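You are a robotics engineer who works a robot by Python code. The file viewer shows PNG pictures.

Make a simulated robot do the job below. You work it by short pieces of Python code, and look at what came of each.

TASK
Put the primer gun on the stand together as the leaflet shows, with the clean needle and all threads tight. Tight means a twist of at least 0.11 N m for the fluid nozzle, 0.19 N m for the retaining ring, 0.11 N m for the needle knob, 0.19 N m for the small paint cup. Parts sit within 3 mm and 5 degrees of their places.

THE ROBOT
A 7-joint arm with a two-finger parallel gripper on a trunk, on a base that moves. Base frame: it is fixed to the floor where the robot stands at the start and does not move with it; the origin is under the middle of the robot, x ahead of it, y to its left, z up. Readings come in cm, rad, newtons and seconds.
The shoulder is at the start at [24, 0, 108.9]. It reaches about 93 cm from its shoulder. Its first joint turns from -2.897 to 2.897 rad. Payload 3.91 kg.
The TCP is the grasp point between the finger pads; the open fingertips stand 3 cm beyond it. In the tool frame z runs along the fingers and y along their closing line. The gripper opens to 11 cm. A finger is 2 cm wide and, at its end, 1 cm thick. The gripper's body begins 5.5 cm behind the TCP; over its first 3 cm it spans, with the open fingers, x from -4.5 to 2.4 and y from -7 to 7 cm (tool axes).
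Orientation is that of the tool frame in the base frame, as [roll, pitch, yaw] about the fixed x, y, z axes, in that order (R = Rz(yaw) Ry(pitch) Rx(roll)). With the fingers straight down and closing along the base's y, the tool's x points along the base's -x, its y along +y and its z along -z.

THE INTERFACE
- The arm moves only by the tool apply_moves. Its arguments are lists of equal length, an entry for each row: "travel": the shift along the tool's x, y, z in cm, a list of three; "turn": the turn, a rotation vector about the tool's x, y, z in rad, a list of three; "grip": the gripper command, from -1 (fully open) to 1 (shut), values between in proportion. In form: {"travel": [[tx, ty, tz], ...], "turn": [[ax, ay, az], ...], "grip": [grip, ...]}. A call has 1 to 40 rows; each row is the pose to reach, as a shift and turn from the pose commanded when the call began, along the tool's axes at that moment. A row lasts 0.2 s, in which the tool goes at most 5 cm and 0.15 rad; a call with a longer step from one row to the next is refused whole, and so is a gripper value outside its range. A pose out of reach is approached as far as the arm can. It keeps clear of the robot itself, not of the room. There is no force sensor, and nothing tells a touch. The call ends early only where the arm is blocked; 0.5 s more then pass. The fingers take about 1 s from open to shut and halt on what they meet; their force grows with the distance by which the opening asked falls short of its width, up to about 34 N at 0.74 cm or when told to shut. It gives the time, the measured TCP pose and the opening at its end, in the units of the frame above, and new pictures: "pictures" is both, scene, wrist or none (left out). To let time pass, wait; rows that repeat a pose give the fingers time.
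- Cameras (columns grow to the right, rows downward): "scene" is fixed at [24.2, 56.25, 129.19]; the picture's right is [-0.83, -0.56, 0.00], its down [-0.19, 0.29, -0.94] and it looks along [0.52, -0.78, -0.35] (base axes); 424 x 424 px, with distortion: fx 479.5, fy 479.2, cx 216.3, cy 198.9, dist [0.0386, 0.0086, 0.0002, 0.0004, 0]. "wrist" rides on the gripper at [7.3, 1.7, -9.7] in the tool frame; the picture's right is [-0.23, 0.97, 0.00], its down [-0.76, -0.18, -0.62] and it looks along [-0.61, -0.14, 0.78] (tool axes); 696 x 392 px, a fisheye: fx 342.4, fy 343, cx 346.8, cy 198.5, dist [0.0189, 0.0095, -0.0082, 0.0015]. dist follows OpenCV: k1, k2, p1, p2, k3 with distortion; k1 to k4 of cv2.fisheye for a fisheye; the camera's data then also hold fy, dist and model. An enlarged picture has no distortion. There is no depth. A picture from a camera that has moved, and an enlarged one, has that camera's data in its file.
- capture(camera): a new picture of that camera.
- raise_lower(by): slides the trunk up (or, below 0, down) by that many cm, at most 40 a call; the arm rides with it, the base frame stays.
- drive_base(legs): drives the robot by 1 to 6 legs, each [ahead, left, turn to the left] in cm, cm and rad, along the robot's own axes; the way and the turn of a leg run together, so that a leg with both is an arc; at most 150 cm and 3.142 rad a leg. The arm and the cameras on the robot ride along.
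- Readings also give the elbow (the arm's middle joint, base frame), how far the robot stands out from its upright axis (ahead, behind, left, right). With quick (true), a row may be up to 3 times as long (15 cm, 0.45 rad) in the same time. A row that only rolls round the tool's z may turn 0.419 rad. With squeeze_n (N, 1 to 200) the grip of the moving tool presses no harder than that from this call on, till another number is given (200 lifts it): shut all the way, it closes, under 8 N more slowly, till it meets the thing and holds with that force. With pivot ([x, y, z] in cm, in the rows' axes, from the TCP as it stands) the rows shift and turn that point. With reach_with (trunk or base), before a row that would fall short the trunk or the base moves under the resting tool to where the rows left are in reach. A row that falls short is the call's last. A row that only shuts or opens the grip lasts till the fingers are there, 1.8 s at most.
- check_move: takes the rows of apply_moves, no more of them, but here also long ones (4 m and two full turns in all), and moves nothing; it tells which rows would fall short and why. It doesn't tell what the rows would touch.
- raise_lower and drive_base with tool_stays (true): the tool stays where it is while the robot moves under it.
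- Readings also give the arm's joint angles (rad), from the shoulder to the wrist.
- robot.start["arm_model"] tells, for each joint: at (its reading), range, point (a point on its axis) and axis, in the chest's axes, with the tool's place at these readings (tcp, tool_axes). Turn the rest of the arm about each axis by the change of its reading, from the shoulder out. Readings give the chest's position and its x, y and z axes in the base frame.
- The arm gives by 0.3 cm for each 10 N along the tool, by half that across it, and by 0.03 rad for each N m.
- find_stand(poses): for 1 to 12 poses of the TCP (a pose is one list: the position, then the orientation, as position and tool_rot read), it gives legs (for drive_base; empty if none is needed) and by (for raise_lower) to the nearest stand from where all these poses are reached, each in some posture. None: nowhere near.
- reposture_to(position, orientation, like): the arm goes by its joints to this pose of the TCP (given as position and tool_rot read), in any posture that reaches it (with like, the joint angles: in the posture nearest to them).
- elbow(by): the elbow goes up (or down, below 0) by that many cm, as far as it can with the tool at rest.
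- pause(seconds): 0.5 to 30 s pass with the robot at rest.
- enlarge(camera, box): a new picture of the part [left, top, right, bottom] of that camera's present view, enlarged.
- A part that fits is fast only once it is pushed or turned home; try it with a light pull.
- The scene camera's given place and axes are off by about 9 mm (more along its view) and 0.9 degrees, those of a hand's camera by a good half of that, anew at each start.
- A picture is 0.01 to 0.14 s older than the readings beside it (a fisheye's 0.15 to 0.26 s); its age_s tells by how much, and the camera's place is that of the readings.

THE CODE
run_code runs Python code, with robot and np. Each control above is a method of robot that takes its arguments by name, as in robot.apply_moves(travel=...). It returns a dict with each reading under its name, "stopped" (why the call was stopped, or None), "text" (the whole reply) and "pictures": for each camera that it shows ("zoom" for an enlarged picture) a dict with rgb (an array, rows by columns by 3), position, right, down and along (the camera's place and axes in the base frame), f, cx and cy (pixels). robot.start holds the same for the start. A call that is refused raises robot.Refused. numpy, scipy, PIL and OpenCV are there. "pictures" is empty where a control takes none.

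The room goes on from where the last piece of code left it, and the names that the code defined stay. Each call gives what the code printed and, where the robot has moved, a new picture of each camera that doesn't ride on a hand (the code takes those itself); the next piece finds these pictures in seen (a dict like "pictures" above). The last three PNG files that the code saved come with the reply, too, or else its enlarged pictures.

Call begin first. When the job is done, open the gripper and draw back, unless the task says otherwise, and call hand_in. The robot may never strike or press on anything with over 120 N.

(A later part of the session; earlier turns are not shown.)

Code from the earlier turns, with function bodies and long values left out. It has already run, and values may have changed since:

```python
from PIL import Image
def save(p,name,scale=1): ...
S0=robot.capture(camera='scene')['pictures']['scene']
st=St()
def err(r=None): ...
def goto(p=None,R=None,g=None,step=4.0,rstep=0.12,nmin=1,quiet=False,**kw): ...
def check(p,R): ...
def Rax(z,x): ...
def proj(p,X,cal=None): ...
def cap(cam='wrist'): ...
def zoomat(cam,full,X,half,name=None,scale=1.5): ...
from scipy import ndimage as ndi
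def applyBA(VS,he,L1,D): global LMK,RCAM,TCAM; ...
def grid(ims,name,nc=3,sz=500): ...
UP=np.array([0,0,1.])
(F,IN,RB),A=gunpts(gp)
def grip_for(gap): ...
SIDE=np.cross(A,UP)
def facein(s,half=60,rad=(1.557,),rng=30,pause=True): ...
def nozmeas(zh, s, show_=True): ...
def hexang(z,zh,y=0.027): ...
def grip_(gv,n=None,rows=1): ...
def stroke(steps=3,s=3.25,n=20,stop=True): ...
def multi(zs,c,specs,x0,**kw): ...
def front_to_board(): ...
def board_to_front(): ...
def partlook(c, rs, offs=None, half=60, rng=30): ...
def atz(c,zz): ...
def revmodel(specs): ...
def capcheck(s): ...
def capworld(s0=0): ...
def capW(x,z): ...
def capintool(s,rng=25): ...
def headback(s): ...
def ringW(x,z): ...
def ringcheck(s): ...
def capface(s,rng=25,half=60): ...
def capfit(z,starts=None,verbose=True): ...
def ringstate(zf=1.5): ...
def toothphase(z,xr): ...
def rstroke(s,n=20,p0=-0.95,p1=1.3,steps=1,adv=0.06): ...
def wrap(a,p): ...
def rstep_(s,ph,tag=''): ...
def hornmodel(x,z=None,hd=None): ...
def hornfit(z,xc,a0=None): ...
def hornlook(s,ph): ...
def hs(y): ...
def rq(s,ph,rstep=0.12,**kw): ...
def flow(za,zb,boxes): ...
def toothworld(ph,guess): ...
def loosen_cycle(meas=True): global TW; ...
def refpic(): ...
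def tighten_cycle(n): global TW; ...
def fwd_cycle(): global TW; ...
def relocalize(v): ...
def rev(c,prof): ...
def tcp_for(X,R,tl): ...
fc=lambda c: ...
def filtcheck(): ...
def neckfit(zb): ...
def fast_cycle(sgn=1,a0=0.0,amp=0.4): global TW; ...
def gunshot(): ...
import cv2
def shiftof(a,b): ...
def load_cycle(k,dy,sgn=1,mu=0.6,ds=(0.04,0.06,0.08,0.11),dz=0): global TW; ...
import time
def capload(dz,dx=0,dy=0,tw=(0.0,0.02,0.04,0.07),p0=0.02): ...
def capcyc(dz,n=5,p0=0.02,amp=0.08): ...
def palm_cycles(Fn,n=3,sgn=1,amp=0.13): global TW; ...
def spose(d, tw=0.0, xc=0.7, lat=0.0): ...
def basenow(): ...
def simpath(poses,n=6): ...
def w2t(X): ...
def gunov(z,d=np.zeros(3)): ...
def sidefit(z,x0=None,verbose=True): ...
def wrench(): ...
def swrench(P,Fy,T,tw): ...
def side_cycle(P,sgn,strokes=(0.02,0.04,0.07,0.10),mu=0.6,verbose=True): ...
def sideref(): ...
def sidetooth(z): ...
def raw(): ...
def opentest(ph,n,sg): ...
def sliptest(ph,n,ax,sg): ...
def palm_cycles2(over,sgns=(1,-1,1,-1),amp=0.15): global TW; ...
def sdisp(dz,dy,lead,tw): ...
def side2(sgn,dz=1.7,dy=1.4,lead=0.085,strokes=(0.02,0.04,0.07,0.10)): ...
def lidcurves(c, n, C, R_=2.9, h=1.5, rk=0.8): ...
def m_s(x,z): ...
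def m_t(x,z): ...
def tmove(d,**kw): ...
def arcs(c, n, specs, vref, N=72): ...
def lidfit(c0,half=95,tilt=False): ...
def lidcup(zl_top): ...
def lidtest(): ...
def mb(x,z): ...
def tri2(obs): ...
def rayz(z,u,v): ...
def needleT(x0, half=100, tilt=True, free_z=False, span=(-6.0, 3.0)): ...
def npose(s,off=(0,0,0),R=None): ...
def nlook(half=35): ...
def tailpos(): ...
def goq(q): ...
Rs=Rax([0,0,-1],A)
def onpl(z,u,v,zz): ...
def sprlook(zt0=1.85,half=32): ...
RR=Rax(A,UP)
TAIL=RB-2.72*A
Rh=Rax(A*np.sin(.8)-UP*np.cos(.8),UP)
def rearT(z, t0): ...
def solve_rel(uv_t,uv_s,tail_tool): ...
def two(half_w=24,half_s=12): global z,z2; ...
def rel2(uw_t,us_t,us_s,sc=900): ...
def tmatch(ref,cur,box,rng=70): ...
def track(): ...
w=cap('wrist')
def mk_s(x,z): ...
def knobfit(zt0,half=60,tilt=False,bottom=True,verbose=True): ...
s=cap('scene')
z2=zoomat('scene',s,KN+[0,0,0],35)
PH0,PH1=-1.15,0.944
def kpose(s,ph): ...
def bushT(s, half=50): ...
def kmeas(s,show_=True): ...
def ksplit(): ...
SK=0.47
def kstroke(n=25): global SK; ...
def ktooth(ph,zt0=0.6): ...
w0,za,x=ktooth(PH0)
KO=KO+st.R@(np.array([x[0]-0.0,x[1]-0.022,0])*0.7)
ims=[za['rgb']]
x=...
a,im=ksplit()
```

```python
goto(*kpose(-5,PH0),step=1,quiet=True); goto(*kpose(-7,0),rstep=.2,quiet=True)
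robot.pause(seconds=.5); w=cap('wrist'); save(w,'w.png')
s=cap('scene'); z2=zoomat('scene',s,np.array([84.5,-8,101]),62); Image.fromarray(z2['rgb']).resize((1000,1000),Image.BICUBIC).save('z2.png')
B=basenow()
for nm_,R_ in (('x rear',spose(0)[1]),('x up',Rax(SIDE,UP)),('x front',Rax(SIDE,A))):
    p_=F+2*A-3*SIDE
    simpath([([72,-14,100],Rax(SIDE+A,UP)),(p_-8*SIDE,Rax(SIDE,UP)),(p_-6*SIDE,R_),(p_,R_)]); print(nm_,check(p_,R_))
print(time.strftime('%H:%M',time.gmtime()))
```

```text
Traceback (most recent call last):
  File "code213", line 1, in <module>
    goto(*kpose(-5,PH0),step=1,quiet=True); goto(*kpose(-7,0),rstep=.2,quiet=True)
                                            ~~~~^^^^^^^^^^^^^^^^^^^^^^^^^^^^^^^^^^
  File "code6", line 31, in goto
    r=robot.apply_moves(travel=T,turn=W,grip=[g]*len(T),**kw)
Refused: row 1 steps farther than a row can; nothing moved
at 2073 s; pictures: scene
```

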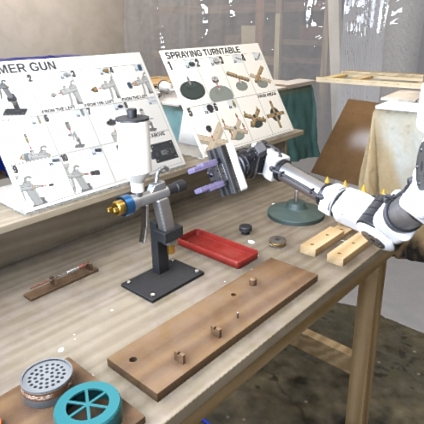

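```python
goto(*kpose(-7,0),quiet=True)
robot.pause(seconds=.5); w=cap('wrist'); save(w,'w.png')
s=cap('scene'); z2=zoomat('scene',s,np.array([84.5,-8,101]),62); Image.fromarray(z2['rgb']).resize((1000,1000),Image.BICUBIC).save('z2.png')
B=basenow()
for nm_,R_ in (('x rear',spose(0)[1]),('x up',Rax(SIDE,UP)),('x front',Rax(SIDE,A))):
    p_=F+2*A-3*SIDE
    simpath([([72,-14,100],Rax(SIDE+A,UP)),(p_-8*SIDE,Rax(SIDE,UP)),(p_-6*SIDE,R_),(p_,R_)]); print(nm_,check(p_,R_))
```

```text
[ 72 -14 100] [ 1.87  0.77 -1.67  2.39 -1.53  0.63 -0.61] e 0.000 elbow [ 24. -33.  85.] wrist [ 56. -27. 100.]
[74.4  0.1 96. ] [ 2.34  0.25 -2.57  2.52 -2.86  0.74 -0.07] e 0.454 elbow [ 27. -14.  75.] wrist [55. -7. 96.]
[76.4 -0.2 96. ] [ 2.35  0.21 -2.57  2.45 -2.86  0.67  1.46] e 0.586 elbow [ 28. -13.  75.] wrist [57. -7. 95.]
[82.4 -0.9 96. ] [ 2.38  0.05 -2.57  2.27 -2.86  0.57  1.35] e 0.526 elbow [32. -9. 75.] wrist [63. -6. 94.]
x rear every row is in reach
[ 72 -14 100] [ 1.87  0.77 -1.67  2.39 -1.53  0.63 -0.61] e 0.000 elbow [ 24. -33.  85.] wrist [ 56. -27. 100.]
[74.4  0.1 96. ] [ 2.34  0.25 -2.57  2.52 -2.86  0.74 -0.07] e 0.454 elbow [ 27. -14.  75.] wrist [55. -7. 96.]
[76.4 -0.2 96. ] [ 2.35  0.2  -2.57  2.46 -2.86  0.72 -0.1 ] e 0.433 elbow [ 28. -13.  75.] wrist [57. -7. 96.]
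[82.4 -0.9 96. ] [ 2.38  0.03 -2.57  2.29 -2.86  0.66 -0.2 ] e 0.377 elbow [33. -9. 75.] wrist [63. -7. 95.]
x up every row is in reach
[ 72 -14 100] [ 1.87  0.77 -1.67  2.39 -1.53  0.63 -0.61] e 0.000 elbow [ 24. -33.  85.] wrist [ 56. -27. 100.]
[74.4  0.1 96. ] [ 2.34  0.25 -2.57  2.52 -2.86  0.74 -0.07] e 0.454 elbow [ 27. -14.  75.] wrist [55. -7. 96.]
[76.4 -0.2 96. ] [ 2.35  0.2  -2.57  2.46 -2.86  0.72 -1.67] e 0.433 elbow [ 28. -13.  75.] wrist [57. -7. 96.]
[82.4 -0.9 96. ] [ 2.38  0.03 -2.57  2.29 -2.86  0.66 -1.78] e 0.377 elbow [33. -9. 75.] wrist [63. -7. 95.]
x front every row is in reach
at 2076 s; pictures: scene, w.png, z2.png
```

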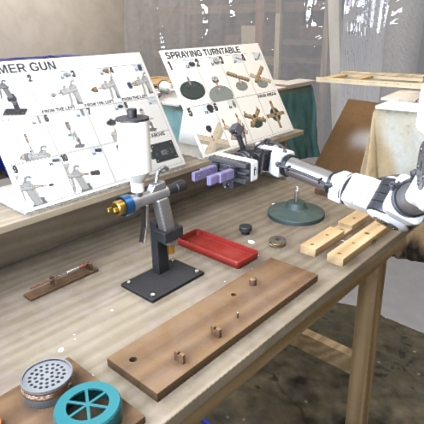

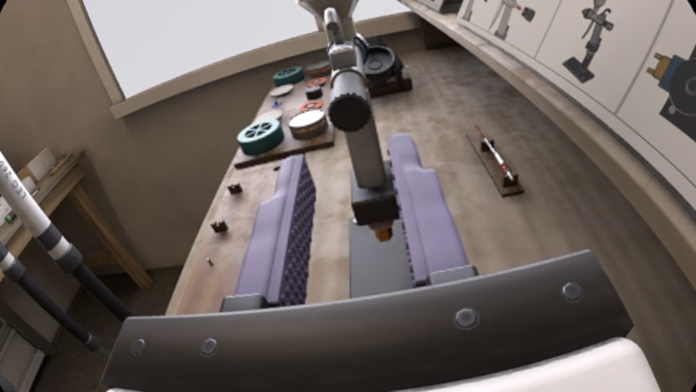

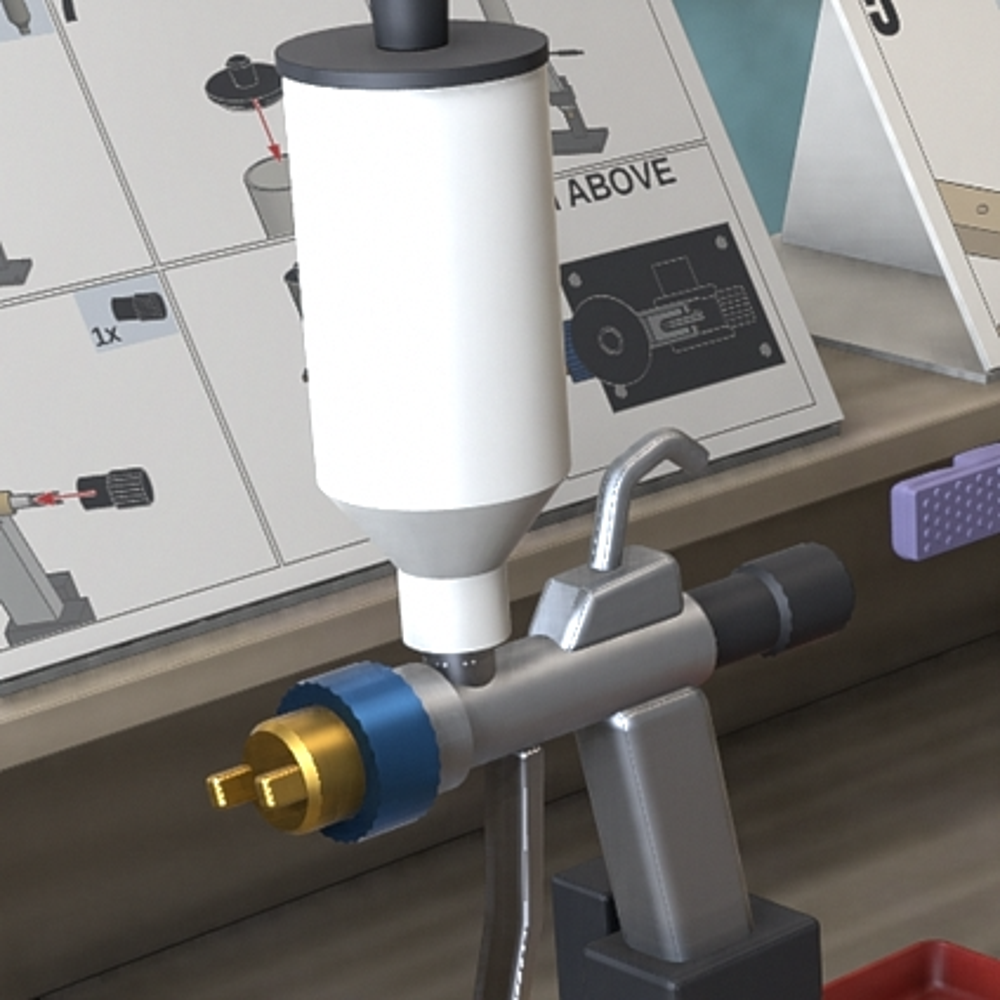

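```python
goto(TAIL-11*A+[-5,0,4],RR,quiet=True)
goto([66,-28,108],Rh,g=-1,quiet=True)
goto([58,-30,116],Rs); grip_(-1,200)
robot.pause(seconds=2)
s=cap('scene')
grid([S0['rgb'],s['rgb']],'m.png',2,848)
z2=zoomat('scene',s,np.array([84.5,-8,103]),70); Image.fromarray(z2['rgb']).resize((900,900),Image.BICUBIC).save('z2.png')
print(st.last['position'],st.last['finger_gap'])
```

```text
t 2080.3 pos [57.75, -29.55, 115.94] dp [-0.25  0.45 -0.06] dr(tool) [-0.002  0.004 -0.002] gap 10.96 q [1.712, 1.934, -1.028, 2.056, -0.976, 1.833, -1.026] elb [25.63, -40.94, 125.31] 
[57.77, -29.52, 115.94] 10.96
at 2083 s; pictures: scene, m.png, z2.png
```

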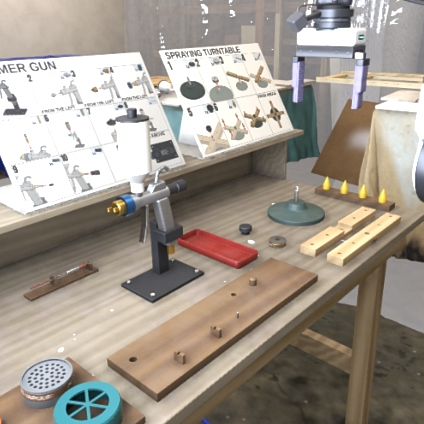

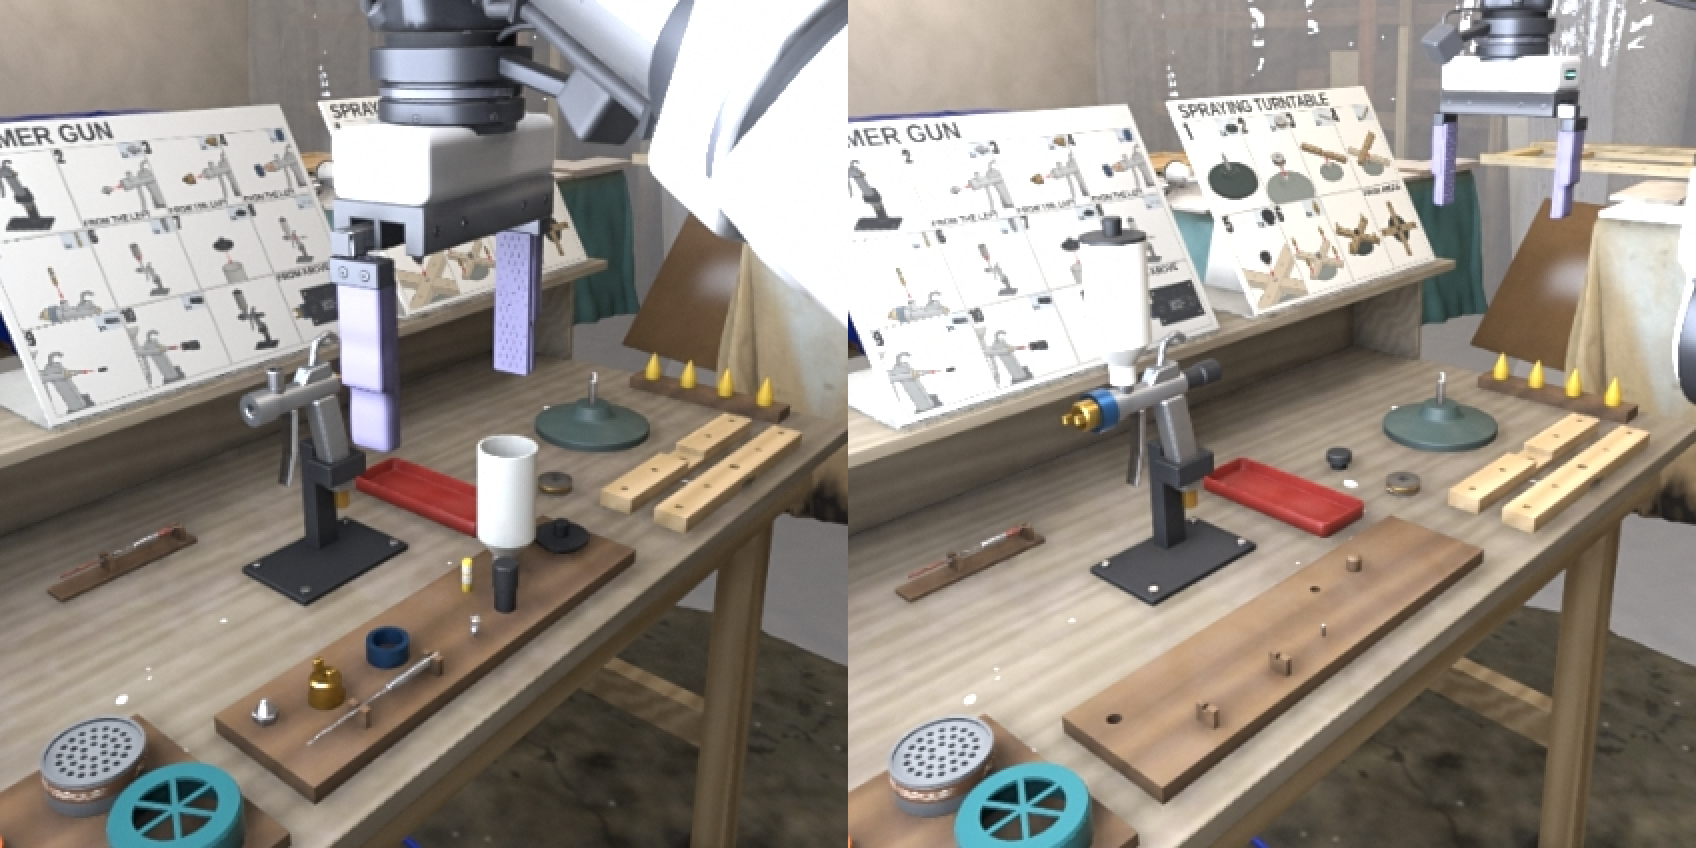

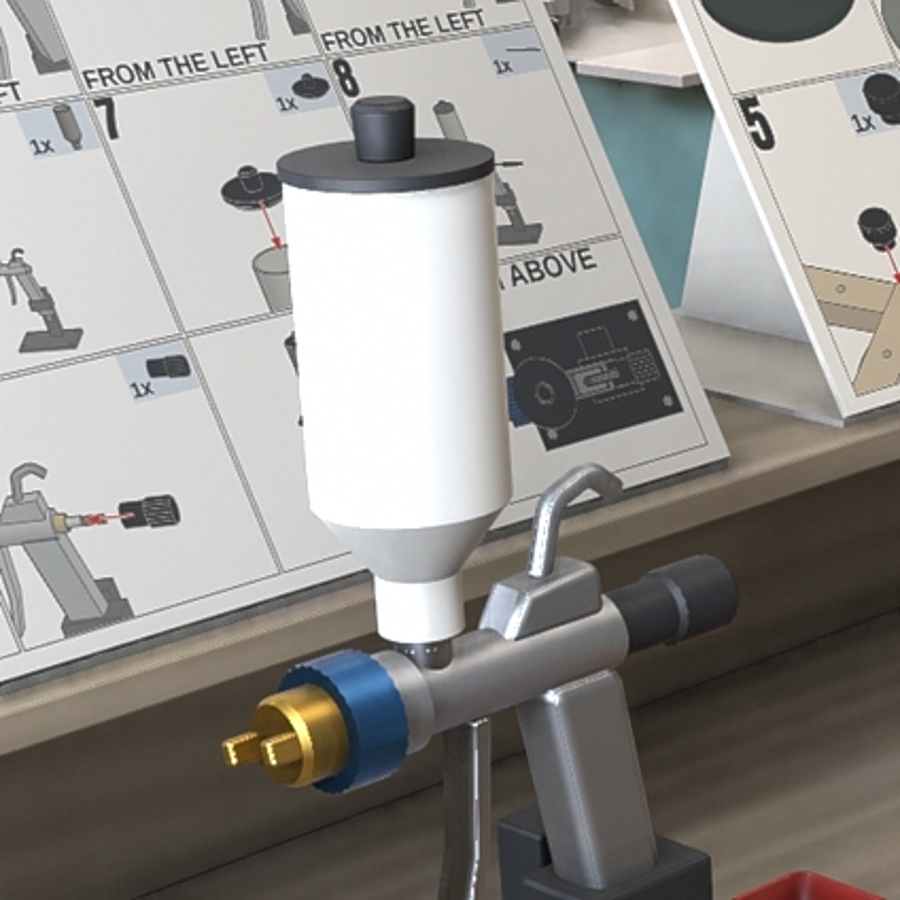

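Request:
hand_in()

```text
Handed in.
```

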